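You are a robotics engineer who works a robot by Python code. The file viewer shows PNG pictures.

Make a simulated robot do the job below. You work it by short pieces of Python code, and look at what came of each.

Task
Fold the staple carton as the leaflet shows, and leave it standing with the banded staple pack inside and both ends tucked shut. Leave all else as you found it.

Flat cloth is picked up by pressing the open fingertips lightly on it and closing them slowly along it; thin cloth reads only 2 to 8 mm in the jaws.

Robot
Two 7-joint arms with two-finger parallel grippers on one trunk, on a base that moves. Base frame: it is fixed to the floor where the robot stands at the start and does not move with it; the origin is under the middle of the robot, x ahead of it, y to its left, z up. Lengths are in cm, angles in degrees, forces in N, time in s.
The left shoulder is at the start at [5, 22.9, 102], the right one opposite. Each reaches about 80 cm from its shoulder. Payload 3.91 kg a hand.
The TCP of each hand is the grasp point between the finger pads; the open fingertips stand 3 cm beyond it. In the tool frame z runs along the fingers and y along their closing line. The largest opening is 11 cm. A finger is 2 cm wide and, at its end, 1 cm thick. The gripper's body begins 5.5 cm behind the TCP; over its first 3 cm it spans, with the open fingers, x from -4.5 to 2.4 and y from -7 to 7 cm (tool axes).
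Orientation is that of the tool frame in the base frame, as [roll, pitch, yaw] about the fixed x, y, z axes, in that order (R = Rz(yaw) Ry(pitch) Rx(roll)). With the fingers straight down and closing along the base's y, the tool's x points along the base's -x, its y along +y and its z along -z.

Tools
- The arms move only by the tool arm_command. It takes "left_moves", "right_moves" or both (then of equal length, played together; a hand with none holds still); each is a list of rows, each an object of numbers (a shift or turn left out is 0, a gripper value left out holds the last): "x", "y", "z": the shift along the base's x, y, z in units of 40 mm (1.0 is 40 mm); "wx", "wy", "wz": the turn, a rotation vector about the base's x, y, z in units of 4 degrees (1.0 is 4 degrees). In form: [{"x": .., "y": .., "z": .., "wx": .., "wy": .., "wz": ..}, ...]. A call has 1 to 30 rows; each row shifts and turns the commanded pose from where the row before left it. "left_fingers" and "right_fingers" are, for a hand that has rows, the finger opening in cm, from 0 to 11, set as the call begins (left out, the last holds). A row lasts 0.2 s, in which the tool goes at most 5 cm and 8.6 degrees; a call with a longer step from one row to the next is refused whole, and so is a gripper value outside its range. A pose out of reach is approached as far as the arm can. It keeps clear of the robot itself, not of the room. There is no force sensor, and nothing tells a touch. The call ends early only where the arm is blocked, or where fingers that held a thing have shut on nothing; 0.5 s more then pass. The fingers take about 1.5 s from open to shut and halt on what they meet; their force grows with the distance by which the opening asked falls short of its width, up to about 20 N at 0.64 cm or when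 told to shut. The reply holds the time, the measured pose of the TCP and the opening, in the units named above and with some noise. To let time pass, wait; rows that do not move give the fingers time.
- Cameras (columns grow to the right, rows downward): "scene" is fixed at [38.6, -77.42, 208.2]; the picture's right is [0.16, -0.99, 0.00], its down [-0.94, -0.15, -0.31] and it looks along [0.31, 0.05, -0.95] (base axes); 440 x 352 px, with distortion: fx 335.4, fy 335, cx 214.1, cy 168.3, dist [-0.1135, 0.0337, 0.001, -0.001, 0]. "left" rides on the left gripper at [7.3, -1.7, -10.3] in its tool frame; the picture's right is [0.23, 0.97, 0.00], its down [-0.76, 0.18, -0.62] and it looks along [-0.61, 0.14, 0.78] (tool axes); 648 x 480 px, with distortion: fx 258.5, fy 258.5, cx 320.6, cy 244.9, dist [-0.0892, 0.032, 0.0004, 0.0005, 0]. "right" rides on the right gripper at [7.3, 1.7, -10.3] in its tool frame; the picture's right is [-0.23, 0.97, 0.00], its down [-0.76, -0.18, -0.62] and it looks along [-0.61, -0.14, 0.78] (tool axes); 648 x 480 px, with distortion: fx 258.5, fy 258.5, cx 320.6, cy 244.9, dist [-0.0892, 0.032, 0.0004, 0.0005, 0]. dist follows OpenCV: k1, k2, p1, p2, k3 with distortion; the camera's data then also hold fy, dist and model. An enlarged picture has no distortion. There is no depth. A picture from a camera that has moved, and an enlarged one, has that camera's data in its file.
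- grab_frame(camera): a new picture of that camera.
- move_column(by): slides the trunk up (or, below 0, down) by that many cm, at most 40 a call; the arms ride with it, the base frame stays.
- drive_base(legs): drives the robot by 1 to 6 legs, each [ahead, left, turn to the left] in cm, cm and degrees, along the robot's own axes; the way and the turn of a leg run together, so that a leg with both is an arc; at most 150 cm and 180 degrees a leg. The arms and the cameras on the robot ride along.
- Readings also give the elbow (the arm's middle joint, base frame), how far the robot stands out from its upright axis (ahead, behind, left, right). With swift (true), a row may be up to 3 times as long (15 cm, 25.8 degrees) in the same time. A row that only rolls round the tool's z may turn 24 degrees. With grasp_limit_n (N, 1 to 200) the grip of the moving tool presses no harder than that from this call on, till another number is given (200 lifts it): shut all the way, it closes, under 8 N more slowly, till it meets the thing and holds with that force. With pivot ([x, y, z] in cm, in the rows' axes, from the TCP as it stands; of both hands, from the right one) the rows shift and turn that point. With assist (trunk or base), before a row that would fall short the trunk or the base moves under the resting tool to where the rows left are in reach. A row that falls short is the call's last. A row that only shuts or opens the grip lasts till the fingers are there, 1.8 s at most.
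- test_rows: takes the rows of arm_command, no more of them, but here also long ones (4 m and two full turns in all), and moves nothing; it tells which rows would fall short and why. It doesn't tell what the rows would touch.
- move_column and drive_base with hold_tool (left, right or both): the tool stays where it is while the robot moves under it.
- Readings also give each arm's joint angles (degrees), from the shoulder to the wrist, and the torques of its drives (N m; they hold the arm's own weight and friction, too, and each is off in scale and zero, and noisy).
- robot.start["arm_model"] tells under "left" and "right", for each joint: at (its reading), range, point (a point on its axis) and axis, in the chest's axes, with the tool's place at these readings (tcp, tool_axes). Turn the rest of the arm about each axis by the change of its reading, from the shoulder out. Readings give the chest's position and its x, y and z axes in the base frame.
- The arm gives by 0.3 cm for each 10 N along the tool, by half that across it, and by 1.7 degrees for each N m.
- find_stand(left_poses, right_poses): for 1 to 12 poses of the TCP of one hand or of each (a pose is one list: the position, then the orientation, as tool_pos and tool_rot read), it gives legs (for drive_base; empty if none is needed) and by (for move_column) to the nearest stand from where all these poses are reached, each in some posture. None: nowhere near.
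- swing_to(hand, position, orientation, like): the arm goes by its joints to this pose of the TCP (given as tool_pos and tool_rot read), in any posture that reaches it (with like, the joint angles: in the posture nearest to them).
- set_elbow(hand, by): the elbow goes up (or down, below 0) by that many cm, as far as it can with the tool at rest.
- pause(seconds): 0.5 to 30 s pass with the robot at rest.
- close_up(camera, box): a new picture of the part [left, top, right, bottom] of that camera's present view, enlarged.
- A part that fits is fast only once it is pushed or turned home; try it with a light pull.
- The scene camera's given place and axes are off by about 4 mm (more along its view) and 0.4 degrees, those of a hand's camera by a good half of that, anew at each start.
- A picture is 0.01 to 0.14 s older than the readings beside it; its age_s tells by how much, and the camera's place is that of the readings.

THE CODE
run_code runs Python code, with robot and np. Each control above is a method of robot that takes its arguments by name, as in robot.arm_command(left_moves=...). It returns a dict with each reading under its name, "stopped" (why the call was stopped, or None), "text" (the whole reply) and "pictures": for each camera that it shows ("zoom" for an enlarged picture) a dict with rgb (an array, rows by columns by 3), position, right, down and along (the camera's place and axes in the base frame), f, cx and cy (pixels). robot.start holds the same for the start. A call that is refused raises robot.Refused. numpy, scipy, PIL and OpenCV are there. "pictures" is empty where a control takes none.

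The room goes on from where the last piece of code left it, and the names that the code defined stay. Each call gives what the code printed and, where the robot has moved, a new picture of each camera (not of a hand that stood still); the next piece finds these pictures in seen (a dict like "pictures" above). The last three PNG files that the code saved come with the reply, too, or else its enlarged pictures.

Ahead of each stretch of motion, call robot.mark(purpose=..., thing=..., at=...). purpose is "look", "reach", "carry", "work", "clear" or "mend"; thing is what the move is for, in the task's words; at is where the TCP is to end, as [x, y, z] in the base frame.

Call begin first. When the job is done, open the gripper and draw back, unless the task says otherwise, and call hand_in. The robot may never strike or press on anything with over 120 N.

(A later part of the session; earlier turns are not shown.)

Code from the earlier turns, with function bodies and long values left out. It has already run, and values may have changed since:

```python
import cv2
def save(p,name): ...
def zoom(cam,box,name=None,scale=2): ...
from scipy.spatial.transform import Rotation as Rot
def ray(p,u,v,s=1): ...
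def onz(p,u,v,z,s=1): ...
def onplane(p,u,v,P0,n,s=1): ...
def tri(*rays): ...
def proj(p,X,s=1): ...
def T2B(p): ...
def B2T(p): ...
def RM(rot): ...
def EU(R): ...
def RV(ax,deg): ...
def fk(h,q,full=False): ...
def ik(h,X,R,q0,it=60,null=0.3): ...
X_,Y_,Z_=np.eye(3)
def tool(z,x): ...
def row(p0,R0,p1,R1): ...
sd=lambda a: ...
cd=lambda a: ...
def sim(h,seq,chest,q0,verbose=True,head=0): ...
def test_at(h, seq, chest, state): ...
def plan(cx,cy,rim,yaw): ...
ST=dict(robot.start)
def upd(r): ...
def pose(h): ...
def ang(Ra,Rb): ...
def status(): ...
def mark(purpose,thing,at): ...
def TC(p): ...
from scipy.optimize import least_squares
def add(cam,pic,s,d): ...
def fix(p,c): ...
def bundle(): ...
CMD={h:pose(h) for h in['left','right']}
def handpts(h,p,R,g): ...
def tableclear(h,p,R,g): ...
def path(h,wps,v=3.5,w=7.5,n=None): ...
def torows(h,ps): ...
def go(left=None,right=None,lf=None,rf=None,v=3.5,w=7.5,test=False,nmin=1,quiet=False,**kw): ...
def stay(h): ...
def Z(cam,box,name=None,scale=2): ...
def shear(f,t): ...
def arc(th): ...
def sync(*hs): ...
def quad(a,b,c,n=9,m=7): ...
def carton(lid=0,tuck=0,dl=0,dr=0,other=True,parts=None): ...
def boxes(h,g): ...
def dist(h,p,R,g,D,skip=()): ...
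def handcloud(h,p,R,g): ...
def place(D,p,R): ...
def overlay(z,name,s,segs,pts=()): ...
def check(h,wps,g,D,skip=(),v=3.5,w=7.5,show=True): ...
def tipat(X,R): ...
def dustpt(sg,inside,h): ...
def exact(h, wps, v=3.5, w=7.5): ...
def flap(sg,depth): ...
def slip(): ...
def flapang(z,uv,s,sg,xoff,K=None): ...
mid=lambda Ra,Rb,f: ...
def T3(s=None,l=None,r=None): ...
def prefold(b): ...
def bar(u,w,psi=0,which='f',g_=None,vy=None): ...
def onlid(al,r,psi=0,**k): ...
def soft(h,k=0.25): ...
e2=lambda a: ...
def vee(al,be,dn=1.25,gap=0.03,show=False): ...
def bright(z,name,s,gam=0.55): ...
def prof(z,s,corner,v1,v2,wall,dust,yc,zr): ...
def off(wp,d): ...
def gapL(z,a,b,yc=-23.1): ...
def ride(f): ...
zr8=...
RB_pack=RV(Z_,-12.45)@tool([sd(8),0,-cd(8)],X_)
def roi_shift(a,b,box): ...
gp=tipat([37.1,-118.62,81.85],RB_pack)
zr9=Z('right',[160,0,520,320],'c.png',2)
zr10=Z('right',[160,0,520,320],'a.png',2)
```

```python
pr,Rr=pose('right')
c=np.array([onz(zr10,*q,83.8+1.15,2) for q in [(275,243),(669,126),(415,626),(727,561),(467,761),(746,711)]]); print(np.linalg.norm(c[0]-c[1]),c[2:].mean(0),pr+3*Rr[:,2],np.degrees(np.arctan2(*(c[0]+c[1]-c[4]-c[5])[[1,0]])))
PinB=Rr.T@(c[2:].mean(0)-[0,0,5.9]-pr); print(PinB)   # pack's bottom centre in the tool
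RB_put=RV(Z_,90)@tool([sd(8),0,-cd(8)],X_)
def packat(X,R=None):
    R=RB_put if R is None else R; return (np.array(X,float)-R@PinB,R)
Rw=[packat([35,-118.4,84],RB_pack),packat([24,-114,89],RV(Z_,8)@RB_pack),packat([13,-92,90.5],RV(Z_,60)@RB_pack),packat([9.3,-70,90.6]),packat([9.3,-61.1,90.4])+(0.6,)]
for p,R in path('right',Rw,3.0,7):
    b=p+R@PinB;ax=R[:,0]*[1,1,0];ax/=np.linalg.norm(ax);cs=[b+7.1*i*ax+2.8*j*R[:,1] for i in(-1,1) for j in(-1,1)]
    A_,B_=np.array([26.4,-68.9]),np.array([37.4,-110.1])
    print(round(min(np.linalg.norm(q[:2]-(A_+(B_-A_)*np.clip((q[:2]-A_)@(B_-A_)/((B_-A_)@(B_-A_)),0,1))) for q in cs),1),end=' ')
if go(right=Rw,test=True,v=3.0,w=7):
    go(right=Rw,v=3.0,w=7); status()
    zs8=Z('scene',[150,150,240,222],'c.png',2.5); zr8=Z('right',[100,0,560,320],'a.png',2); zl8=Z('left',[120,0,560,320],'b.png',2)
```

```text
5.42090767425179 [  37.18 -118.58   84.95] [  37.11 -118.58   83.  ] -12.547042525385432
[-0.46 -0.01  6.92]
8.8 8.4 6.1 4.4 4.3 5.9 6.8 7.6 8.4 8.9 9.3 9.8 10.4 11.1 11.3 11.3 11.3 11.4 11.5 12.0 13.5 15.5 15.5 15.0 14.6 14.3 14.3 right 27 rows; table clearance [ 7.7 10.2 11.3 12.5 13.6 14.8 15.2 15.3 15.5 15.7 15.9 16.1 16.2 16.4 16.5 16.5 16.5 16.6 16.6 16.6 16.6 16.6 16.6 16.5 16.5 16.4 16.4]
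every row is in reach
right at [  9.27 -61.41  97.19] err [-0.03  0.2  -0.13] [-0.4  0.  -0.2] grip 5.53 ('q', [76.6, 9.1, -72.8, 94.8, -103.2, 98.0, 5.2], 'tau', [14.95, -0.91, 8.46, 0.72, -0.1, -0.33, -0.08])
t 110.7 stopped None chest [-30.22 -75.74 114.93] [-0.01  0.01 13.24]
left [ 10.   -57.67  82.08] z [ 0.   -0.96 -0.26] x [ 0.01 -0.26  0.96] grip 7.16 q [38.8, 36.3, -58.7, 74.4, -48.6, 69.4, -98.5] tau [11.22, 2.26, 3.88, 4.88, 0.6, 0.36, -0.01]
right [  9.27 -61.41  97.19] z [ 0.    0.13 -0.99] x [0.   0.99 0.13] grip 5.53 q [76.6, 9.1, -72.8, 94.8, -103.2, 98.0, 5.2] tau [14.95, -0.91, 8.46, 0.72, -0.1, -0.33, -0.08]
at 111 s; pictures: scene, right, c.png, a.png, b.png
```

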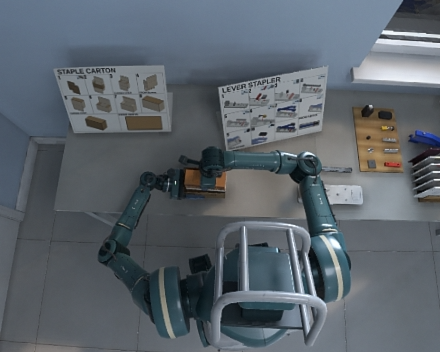

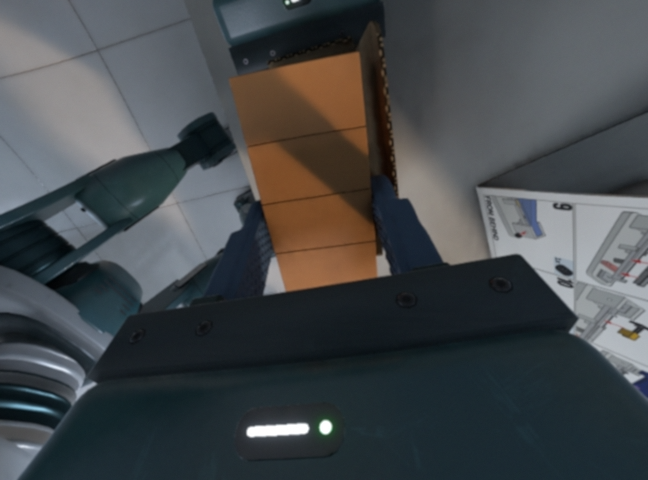

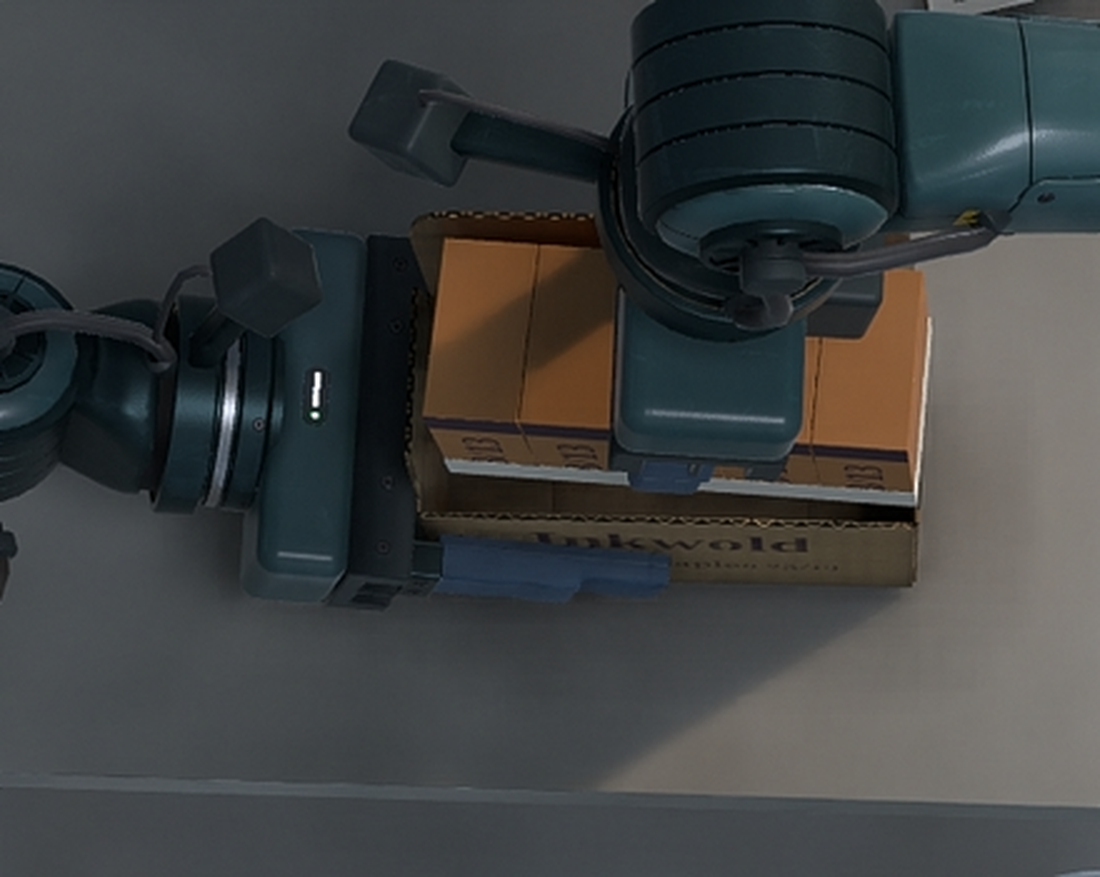

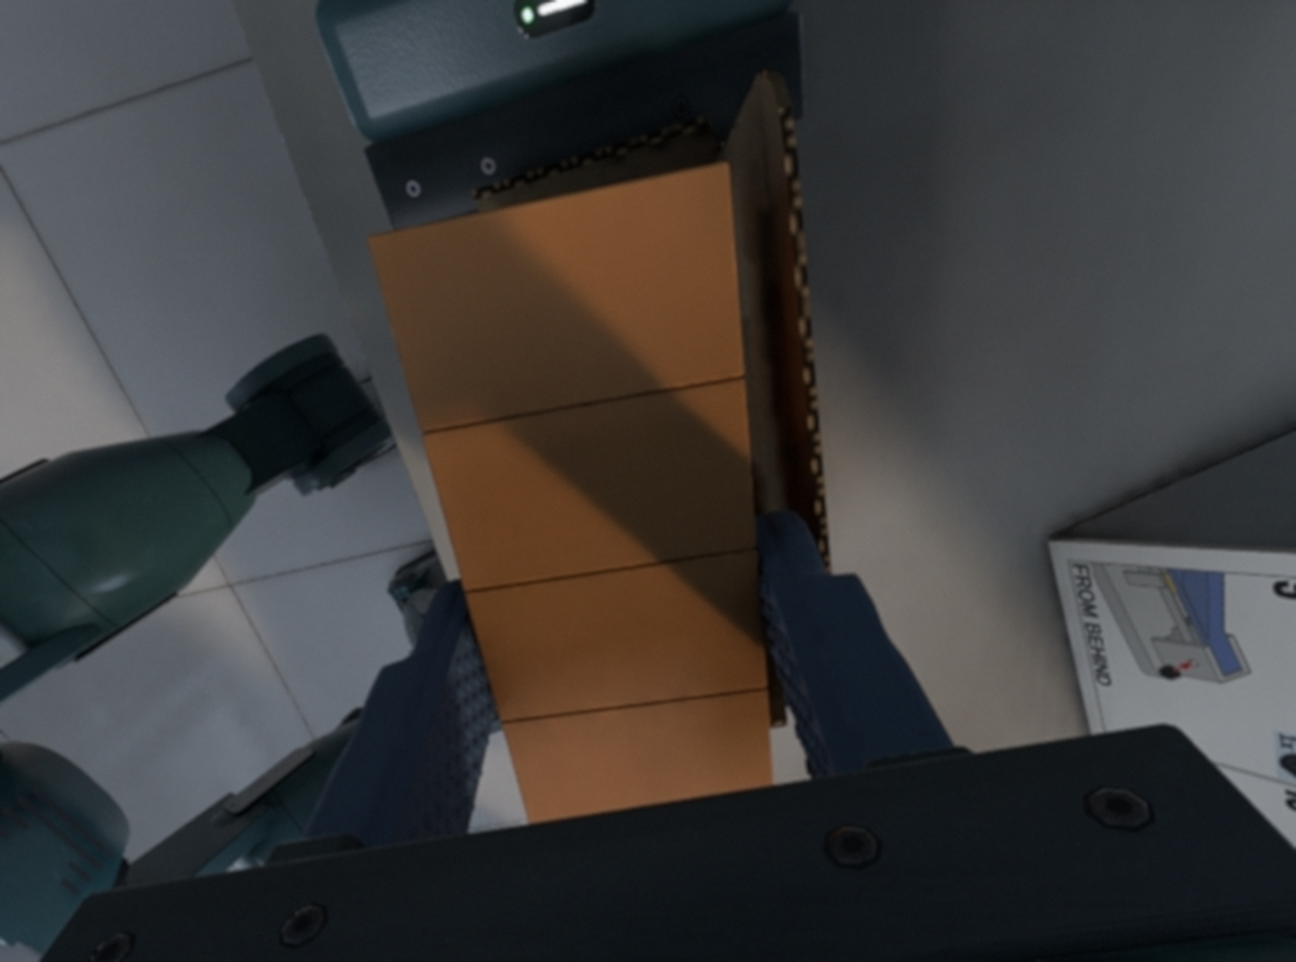

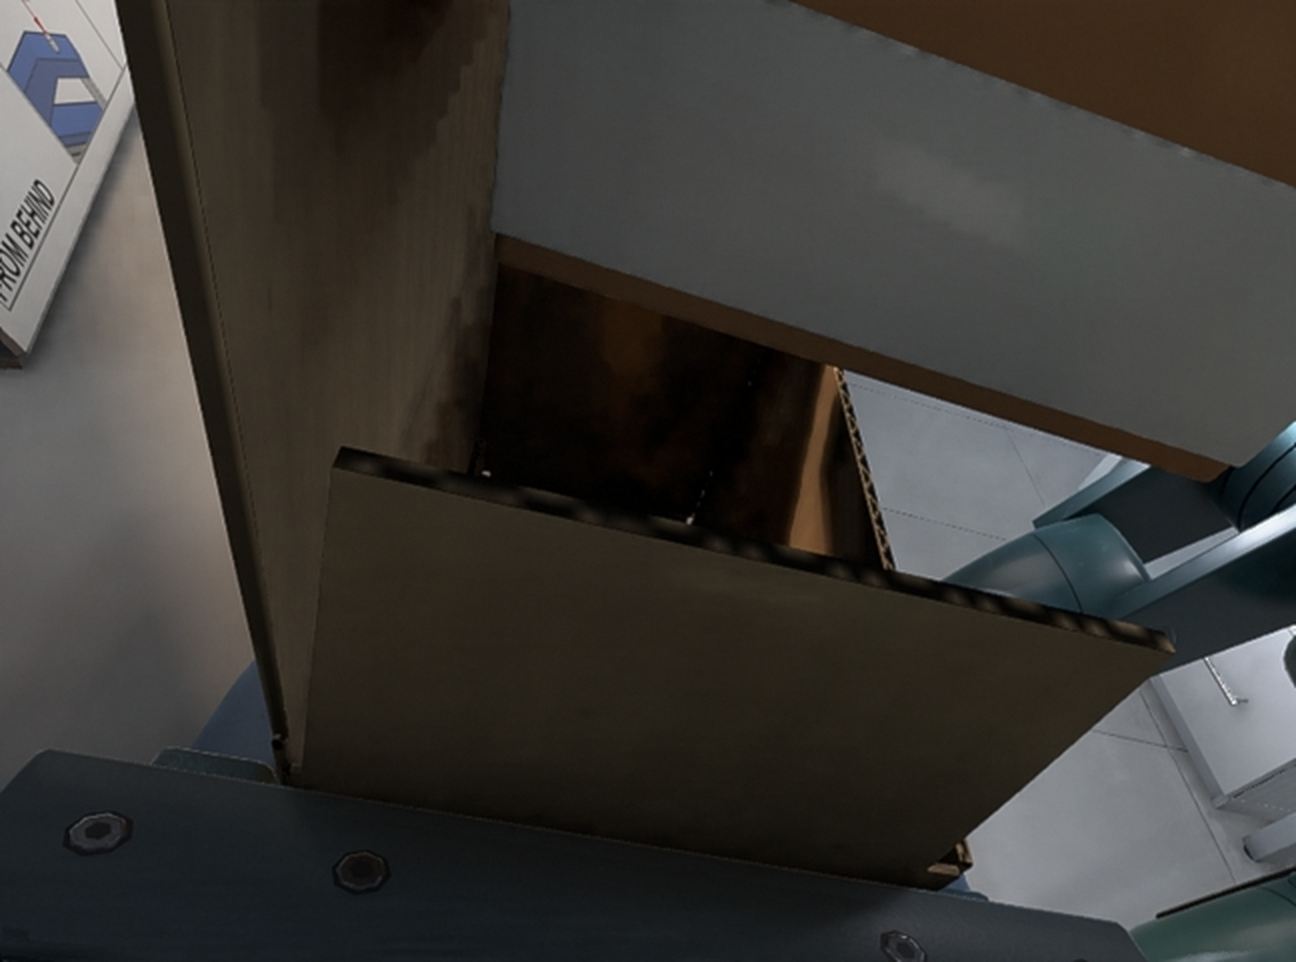

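```python
zr11=Z('right',[160,0,520,320],'a.png',2); zs9=Z('scene',[175,155,240,207],'c.png',2.5); zl9=Z('left',[120,0,648,320],'b.png',2)
print(tri(ray(zs8,423,417,2.5),ray(zr8,370,238,2)),tri(ray(zs8,443,238,2.5),ray(zr8,726,162,2)),tri(ray(zs8,519,424,2.5),ray(zr8,424,433,2)),tri(ray(zs8,539,244,2.5),ray(zr8,744,377,2)))
print('dust',tri(ray(zl8,342,447,2),ray(zr8,703,121,2)),tri(ray(zl8,1166,633,2),ray(zr8,475,195,2)))
print(robot.grab_frame(camera='scene')['text'])
```

```text
(array([  7.1 , -54.19,  95.96]), [0.04, 0.04]) (array([ 12.33, -54.54,  96.51]), [0.02, 0.02]) (array([  6.93, -56.95,  96.08]), [0.05, 0.05]) (array([ 12.28, -57.27,  96.21]), [0.06, 0.06])
dust (array([ 12.78, -53.  ,  89.21]), [0.03, 0.03]) (array([  7.64, -53.12,  89.19]), [0.04, 0.04])
taken
at 111 s; pictures: a.png, c.png, b.png
```

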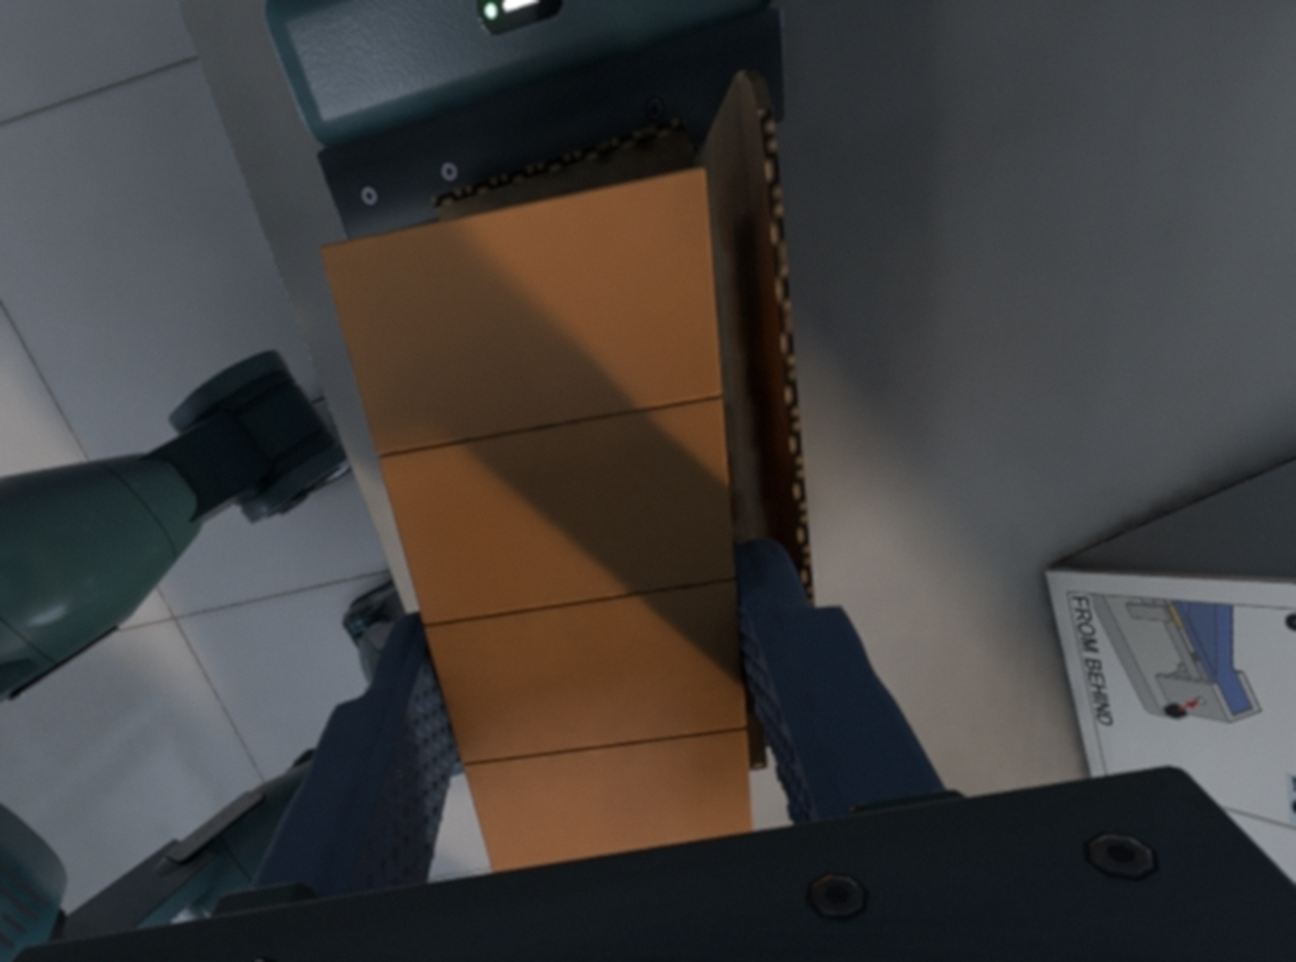

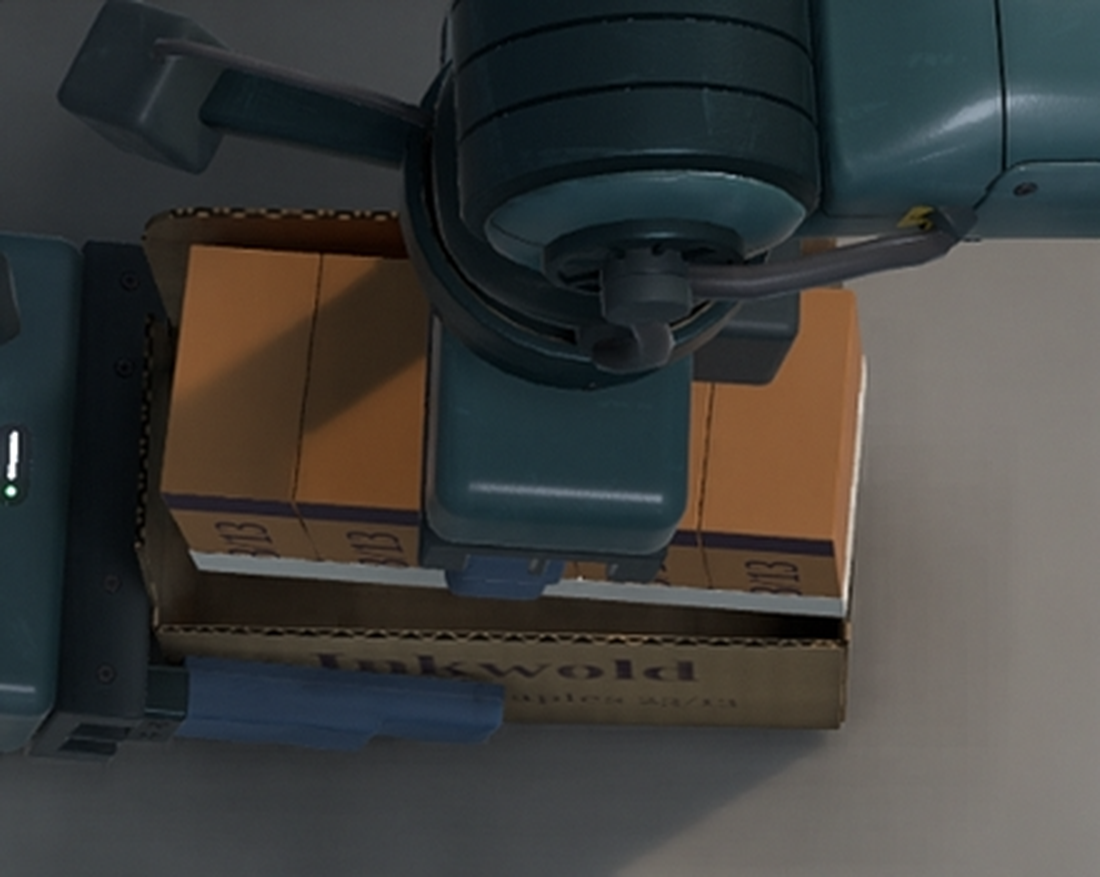

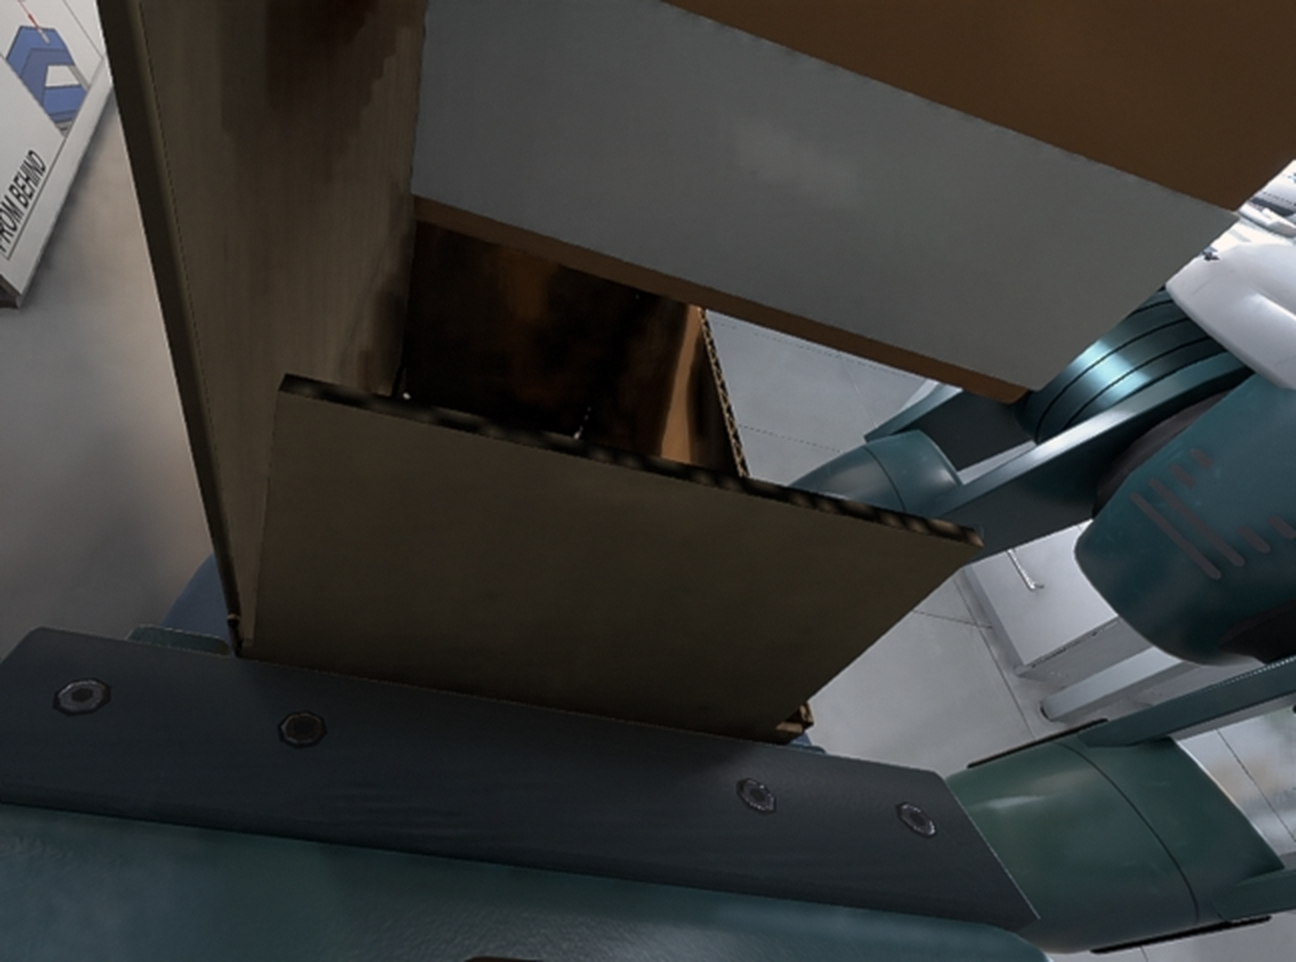

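```python
PL,PW,PH=14.1,5.42,5.9
def fitpack(obs,x0):
    def res(x):
        R=Rot.from_rotvec(np.radians(x[3:6])).as_matrix()
        return np.concatenate([(proj(z,x[:3]+R@np.array(m),s)[0]-uv)*np.linalg.norm(x[:3]-z['position'])/z['f']/s*w for z,s,m,uv,w in obs])
    so=least_squares(res,x0);print(so.x,np.round(so.fun,2));return so.x
a,b=PW/2,PL/2
obs=[(zr11,2,[-a,b,0],(321,248),1),(zr11,2,[a,b,0],(704,167),1),(zr11,2,[-a,b*.6,0],(379,457),1),(zr11,2,[a,b*.6,0],(721,397),1),(zr11,2,[-a,b*.2,0],(426,626),1),(zr11,2,[a,b*.2,0],(735,579),1),(zr11,2,[-a,-b*.2,0],(464,764),1),(zr11,2,[a,-b*.2,0],(746,729),1),
(zs9,2.5,[-a,b,0],(162,493),1),(zs9,2.5,[a,b,0],(190,245),1),(zs9,2.5,[-a,-b,0],(835,542),1),(zs9,2.5,[a,-b,0],(851,292),1),(zs9,2.5,[-a,b,-PH],(199,569),1),(zs9,2.5,[-a,-b,-PH],(845,615),1),(zl9,2,[a,b,-PH],(412,195),.7),(zl9,2,[-a,b,-PH],(1040,390),.7)]
x=fitpack(obs,[9.3,-61,96.1,0,0,0])
for z in [85.7,85.9]: print([onz(zs9,*q,z,2.5) for q in [(157,630),(849,643)]],onz(zl9,811,721,z,2))
print(onz(zs9,843,728,77.95,2.5)); pr,Rr=pose('right');print(pr+3*Rr[:,2])
```

```text
[  9.34 -61.3   96.14  -4.41   1.    -3.38] [ 0.09  0.   -0.01  0.02  0.07 -0.03  0.01 -0.06  0.05 -0.06  0.02 -0.08  0.05 -0.04  0.04 -0.11 -0.12  0.15 -0.07  0.17  0.    0.05  0.1   0.03
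  0.02  0.18  0.07  0.12 -0.07 -0.07  0.   -0.16]
[array([  6.74, -53.29,  85.7 ]), array([  6.9 , -68.76,  85.7 ])] [  6.5  -53.37  85.7 ]
[array([  6.69, -53.31,  85.9 ]), array([  6.85, -68.76,  85.9 ])] [  6.68 -53.24  85.9 ]
[  6.75 -68.87  77.95]
[  9.28 -61.01  94.22]
at 111 s; pictures: none, as the robot has not moved
```

```python
def setgrip(x):
    global PinB,RB_put
    pr,Rr=pose('right');Rp=Rot.from_rotvec(np.radians(x[3:6]*[1,0.6,1])).as_matrix()
    PinB=Rr.T@(x[:3]+Rp@[0,0,-PH]-pr); RB_put=RV(Z_,0.2)@Rp.T@Rr
setgrip(x)
Rw=exact('right',[packat([10,-61,90.2]),packat([12.7,-61,90.2]),packat([9.9,-61,89.8])],v=1.0,w=3)
if go(right=Rw+[packat([9.9,-61,82.5])],test=True,v=1.0,w=3):
    go(right=Rw,v=1.0,w=3)
    zr11=Z('right',[160,0,520,320],'a.png',2); zs9=Z('scene',[175,155,240,207],'c.png',2.5); zl9=Z('left',[120,0,648,320],'b.png',2)
```

```text
right 16 rows; table clearance [16.3 16.2 16.1 16.1 16.1 16.1 15.9 15.8 15.1 14.2 13.2 12.3 11.3 10.4  9.4  8.4]
every row is in reach
right at [  9.95 -61.3   96.65] err [ 0.12 -0.11 -0.09] [ 0.02 -0.07 -0.02] grip 5.53 ('q', [75.2, 11.4, -72.3, 96.2, -104.3, 93.8, 0.4], 'tau', [15.36, -1.89, 8.55, 0.4, 0.07, -0.42, -0.14])
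at 113 s; pictures: scene, right, a.png, c.png, b.png
```

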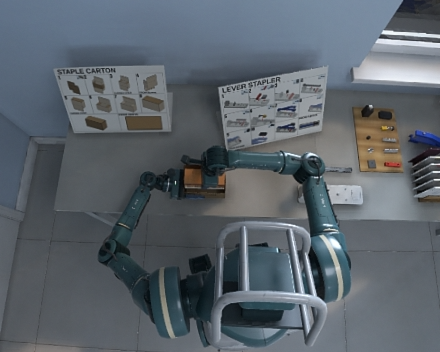

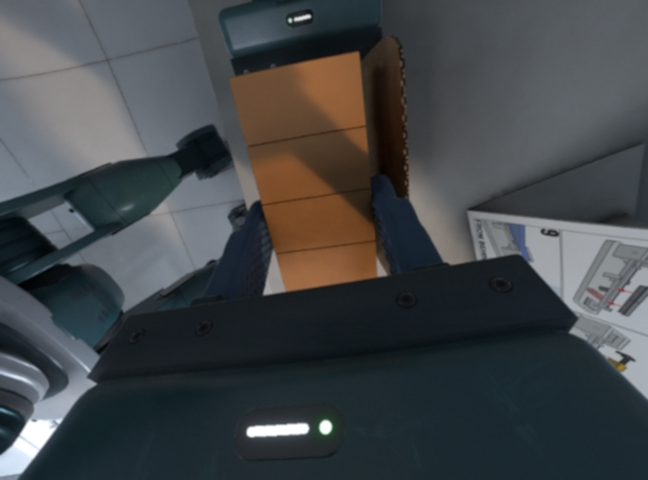

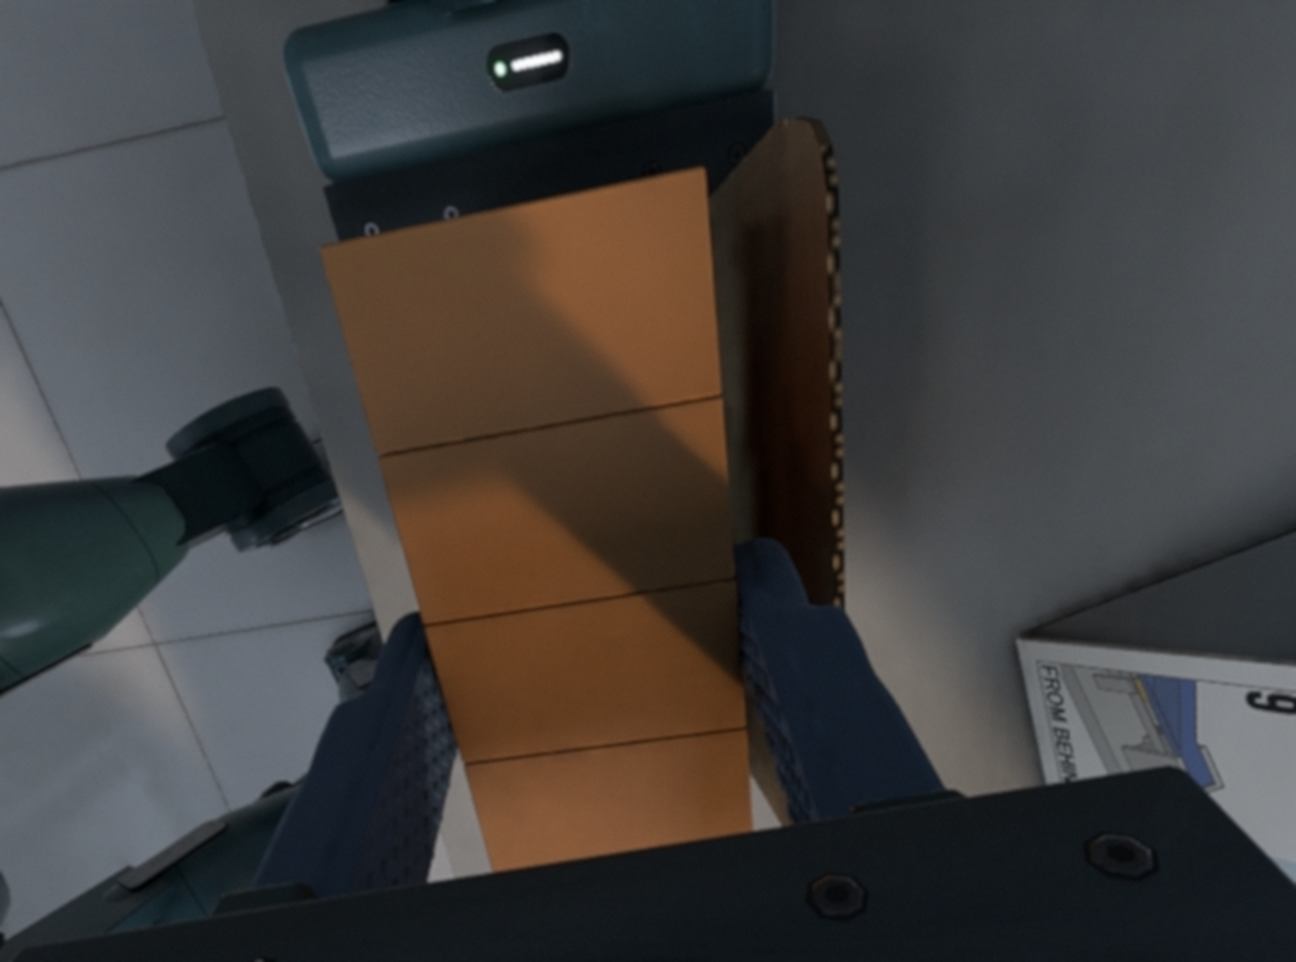

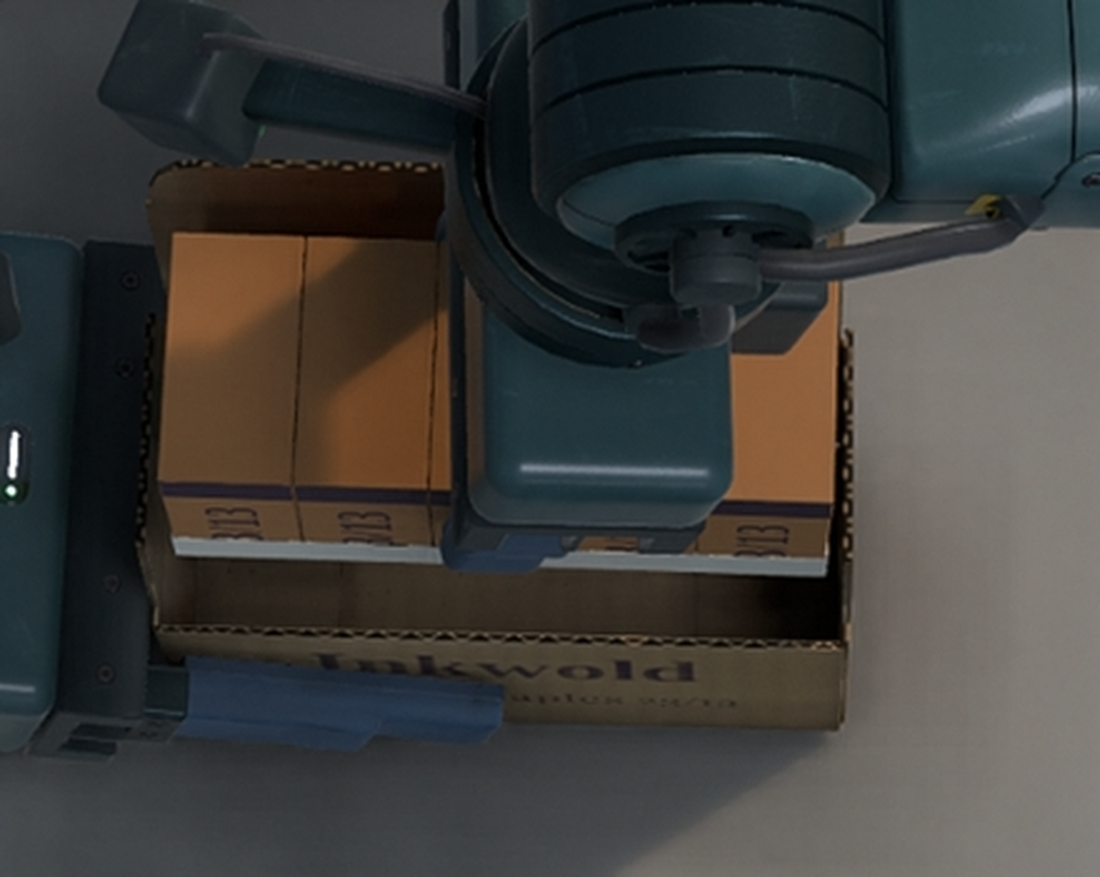

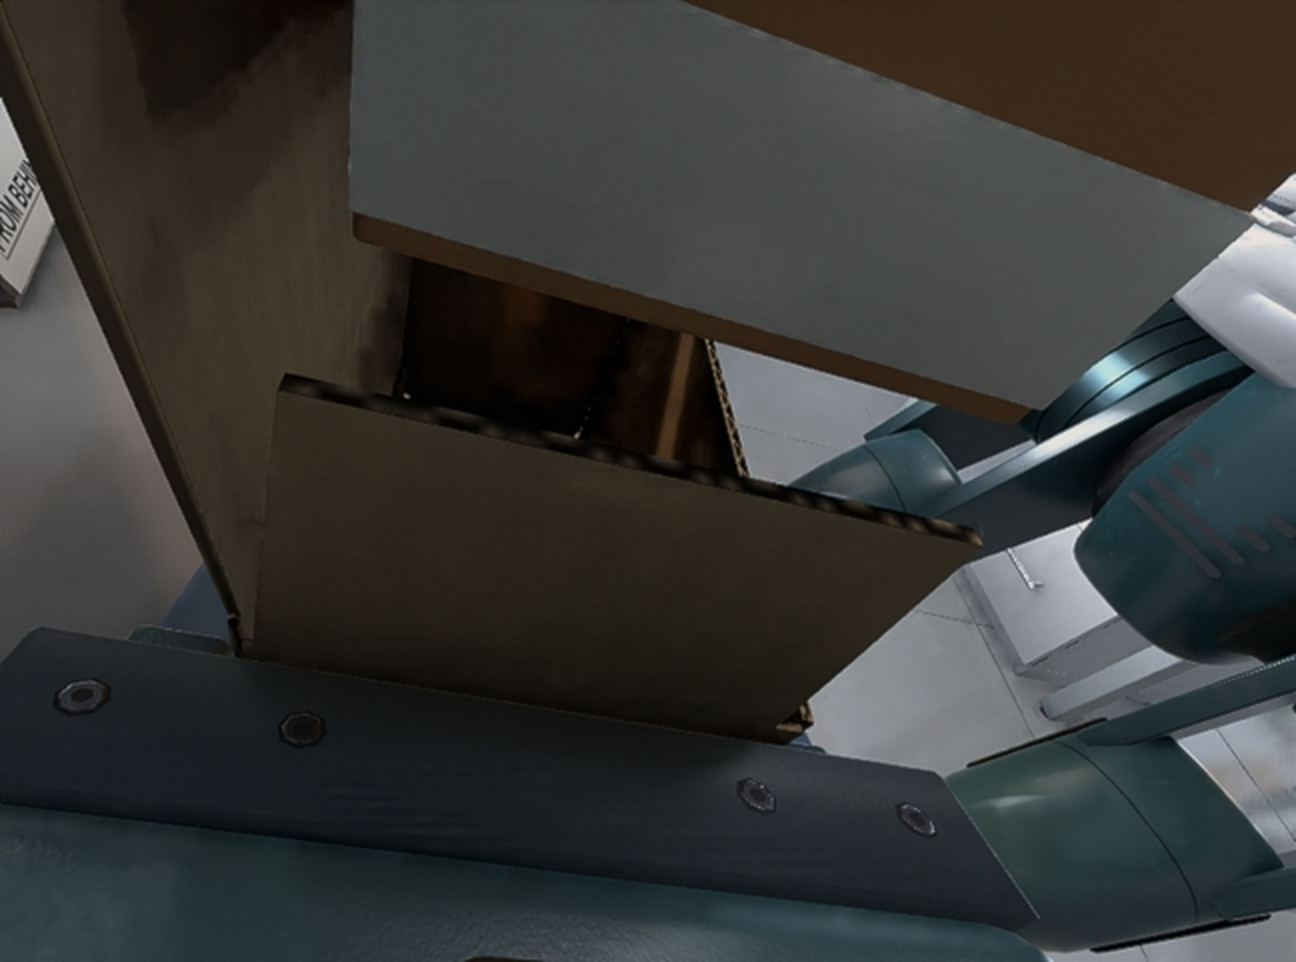

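```python
print([onz(zs9,*q,89.75,2.5) for q in [(175,554),(825,575)]],[onz(zs9,*q,89.2,2.5) for q in [(141,545),(845,550)]],onz(zs9,300,165,94.65,2.5))
soft('right')
go(right=[packat([9.95,-61.0,85.0])],v=0.8); status()
zr11=Z('right',[160,0,520,320],'a.png',2); zs9=Z('scene',[175,155,240,207],'c.png',2.5); zl9=Z('left',[120,0,648,320],'b.png',2)
```

```text
[array([  7.44, -53.99,  89.75]), array([  7.39, -68.11,  89.75])] [array([  7.77, -53.19,  89.2 ]), array([  8.11, -68.54,  89.2 ])] [ 14.78 -56.65  94.65]
right at [  9.86 -61.26  91.88] err [-0.03 -0.07 -0.06] [ 0.02 -0.07 -0.02] grip 5.53 ('q', [70.9, 12.0, -76.0, 95.5, -108.7, 89.1, -0.7], 'tau', [14.91, -2.19, 8.3, 0.97, -0.05, -0.42, -0.12])
t 114.4 stopped None chest [-30.21 -75.76 114.93] [-0.    0.02 13.24]
left [ 10.01 -57.66  82.07] z [-0.   -0.96 -0.26] x [ 0.01 -0.26  0.96] grip 7.16 q [38.8, 36.3, -58.7, 74.4, -48.6, 69.5, -98.5] tau [10.3, 2.0, 4.23, 5.02, 0.69, 0.33, -0.13]
right [  9.86 -61.26  91.88] z [ 0.    0.21 -0.98] x [-0.06  0.98  0.21] grip 5.53 q [70.9, 12.0, -76.0, 95.5, -108.7, 89.1, -0.7] tau [14.91, -2.19, 8.3, 0.97, -0.05, -0.42, -0.12]
at 114 s; pictures: scene, right, a.png, c.png, b.png
```

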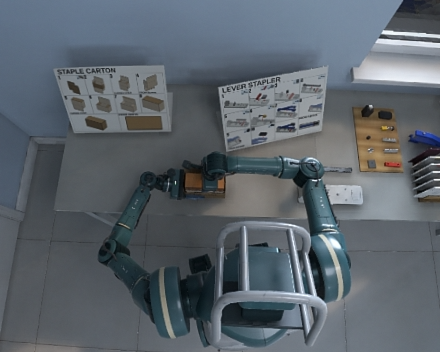

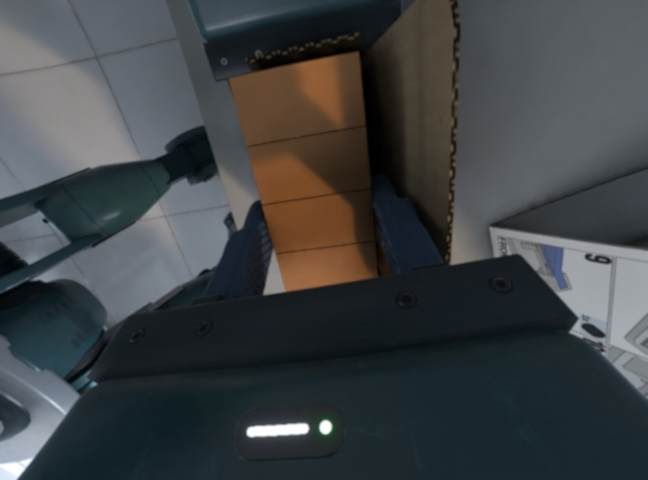

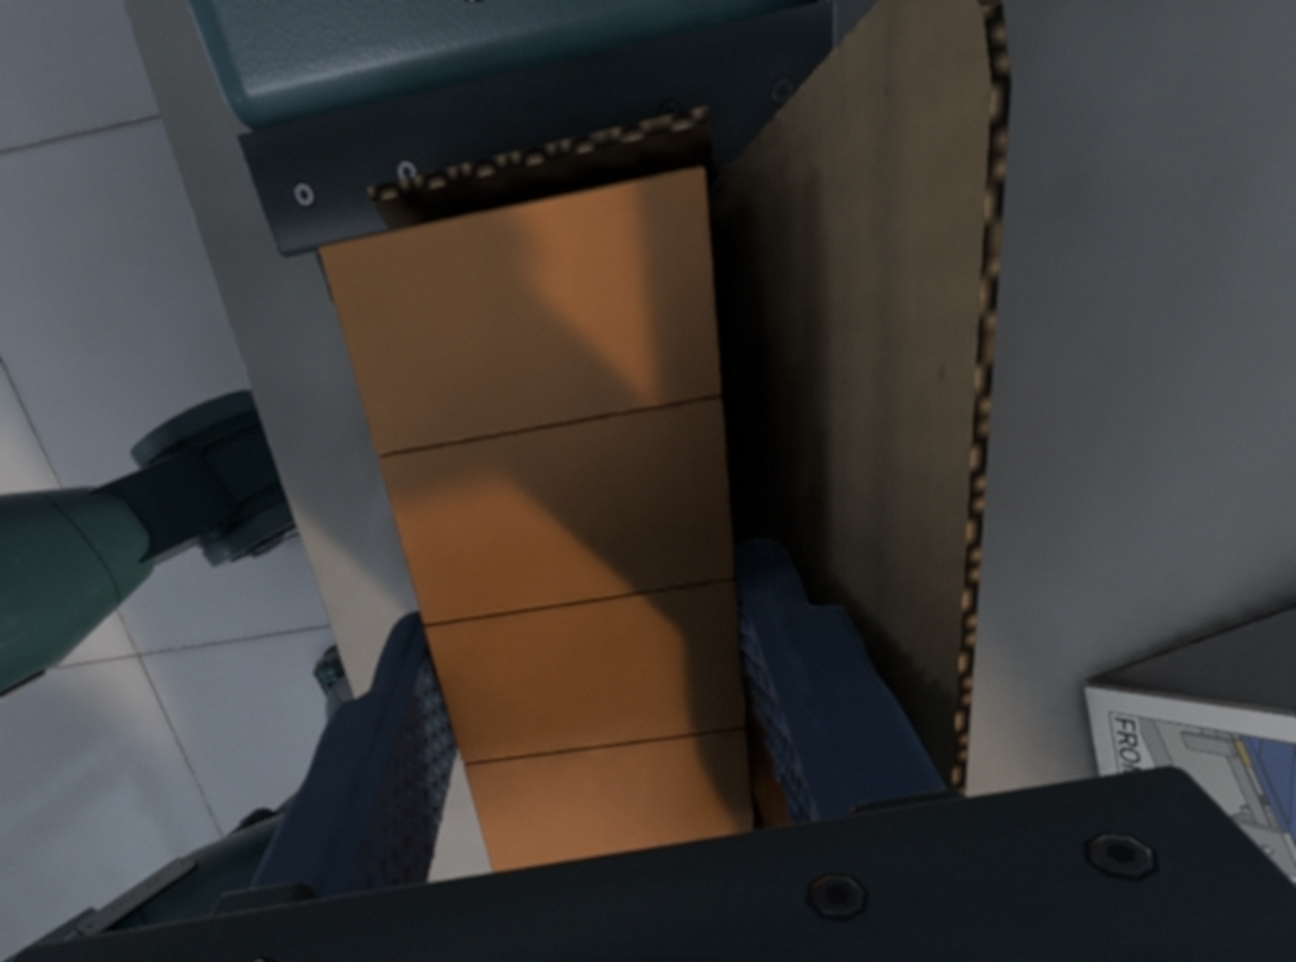

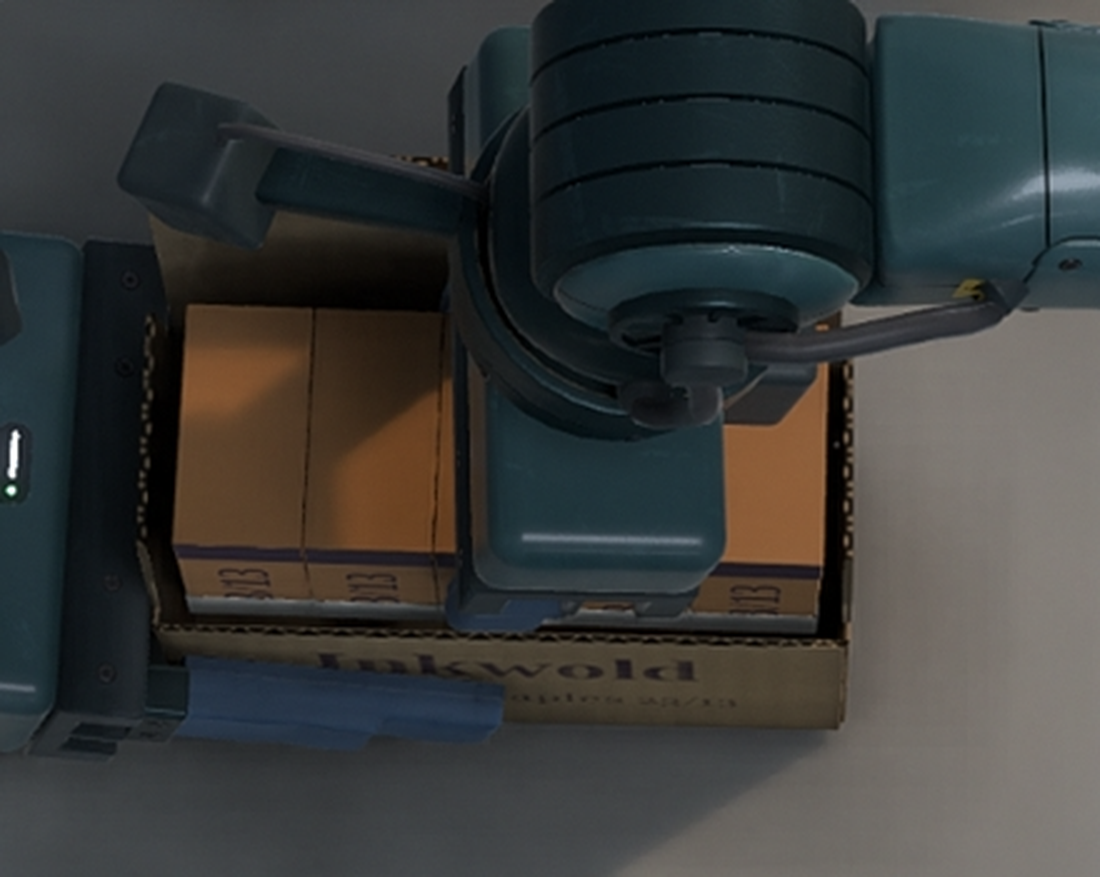

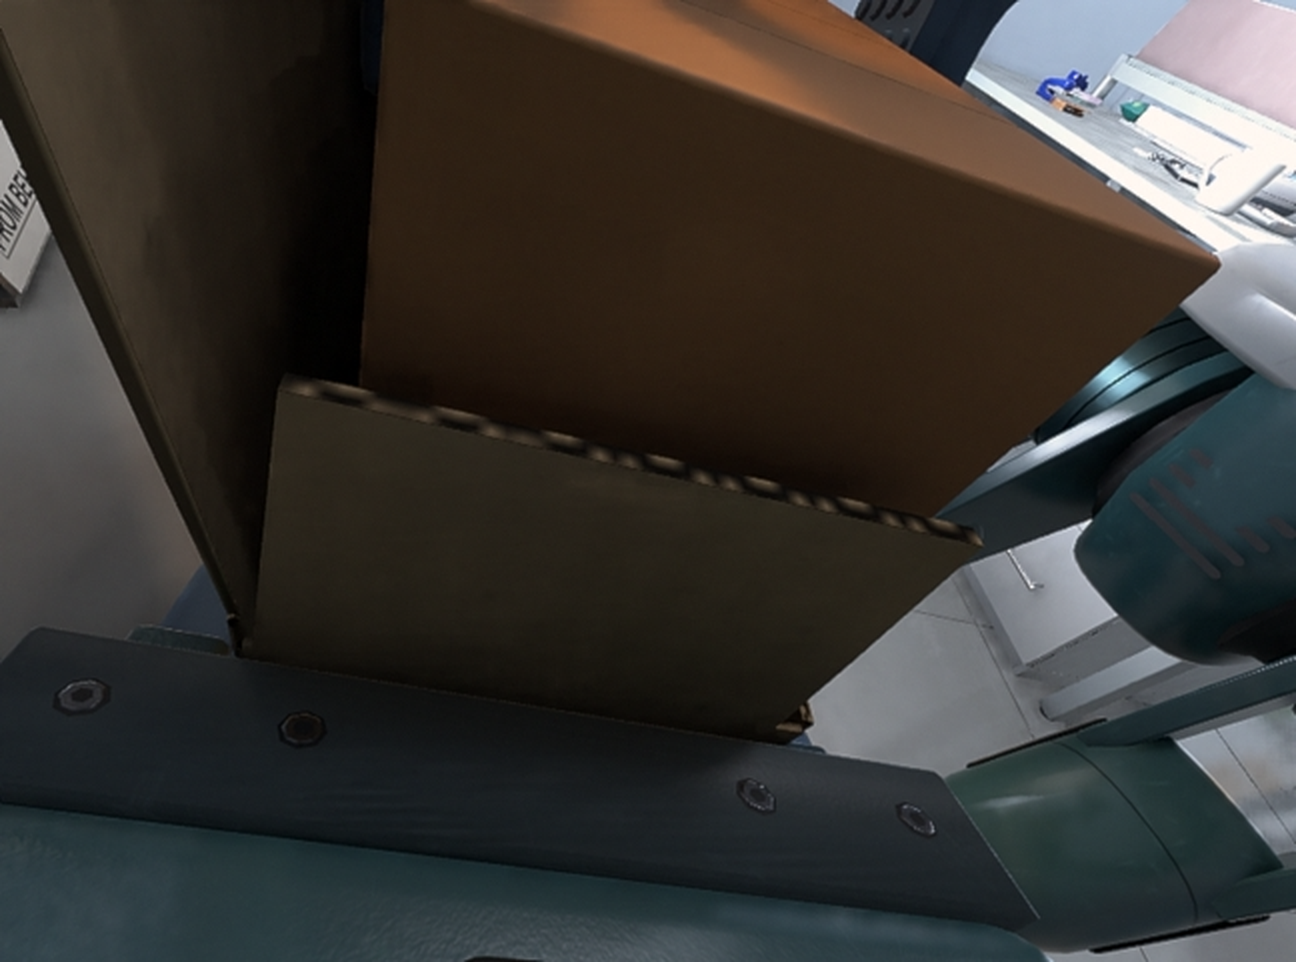

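```python
go(right=[packat([9.92,-61.0,83.05])],v=0.6)
z0=Z('right',[160,0,520,320])
def packtop():
    z=Z('right',[160,0,520,320]);return z,float(np.abs(cv2.GaussianBlur(z['rgb'].astype(np.float32),(0,0),2)-cv2.GaussianBlur(z0['rgb'].astype(np.float32),(0,0),2))[60:400,140:380].mean())
for lim in [3.6,2.7,2.0,1.4]:
    r=upd(robot.arm_command(right_moves=[{}],right_fingers=5.15,grasp_limit_n=lim)); z,d=packtop(); print(lim,r['stopped'],ST['right_grip_width'],d,ST['right_joint torques'])
    if d>5 or r['stopped']: break
zr11=Z('right',[160,0,520,320],'a.png',2); zs9=Z('scene',[175,155,240,207],'c.png',2.5); zl9=Z('left',[120,0,648,320],'b.png',2)
```

```text
right at [  9.81 -61.16  90.01] err [-0.05  0.03  0.02] [ 0.02 -0.17 -0.04] grip 5.53 ('q', [69.3, 12.2, -77.4, 95.1, -110.4, 87.3, -1.2], 'tau', [14.21, -1.9, 7.85, 0.89, -0.27, -0.45, -0.09])
3.6 stopped in row 1 (right hand): the held thing left the tool; the commanded pose is now the measured one 5.21 18.878604888916016 [12.45, -0.81, 6.5, 0.67, -0.04, -0.16, -0.11]
at 117 s; pictures: scene, right, a.png, c.png, b.png
```

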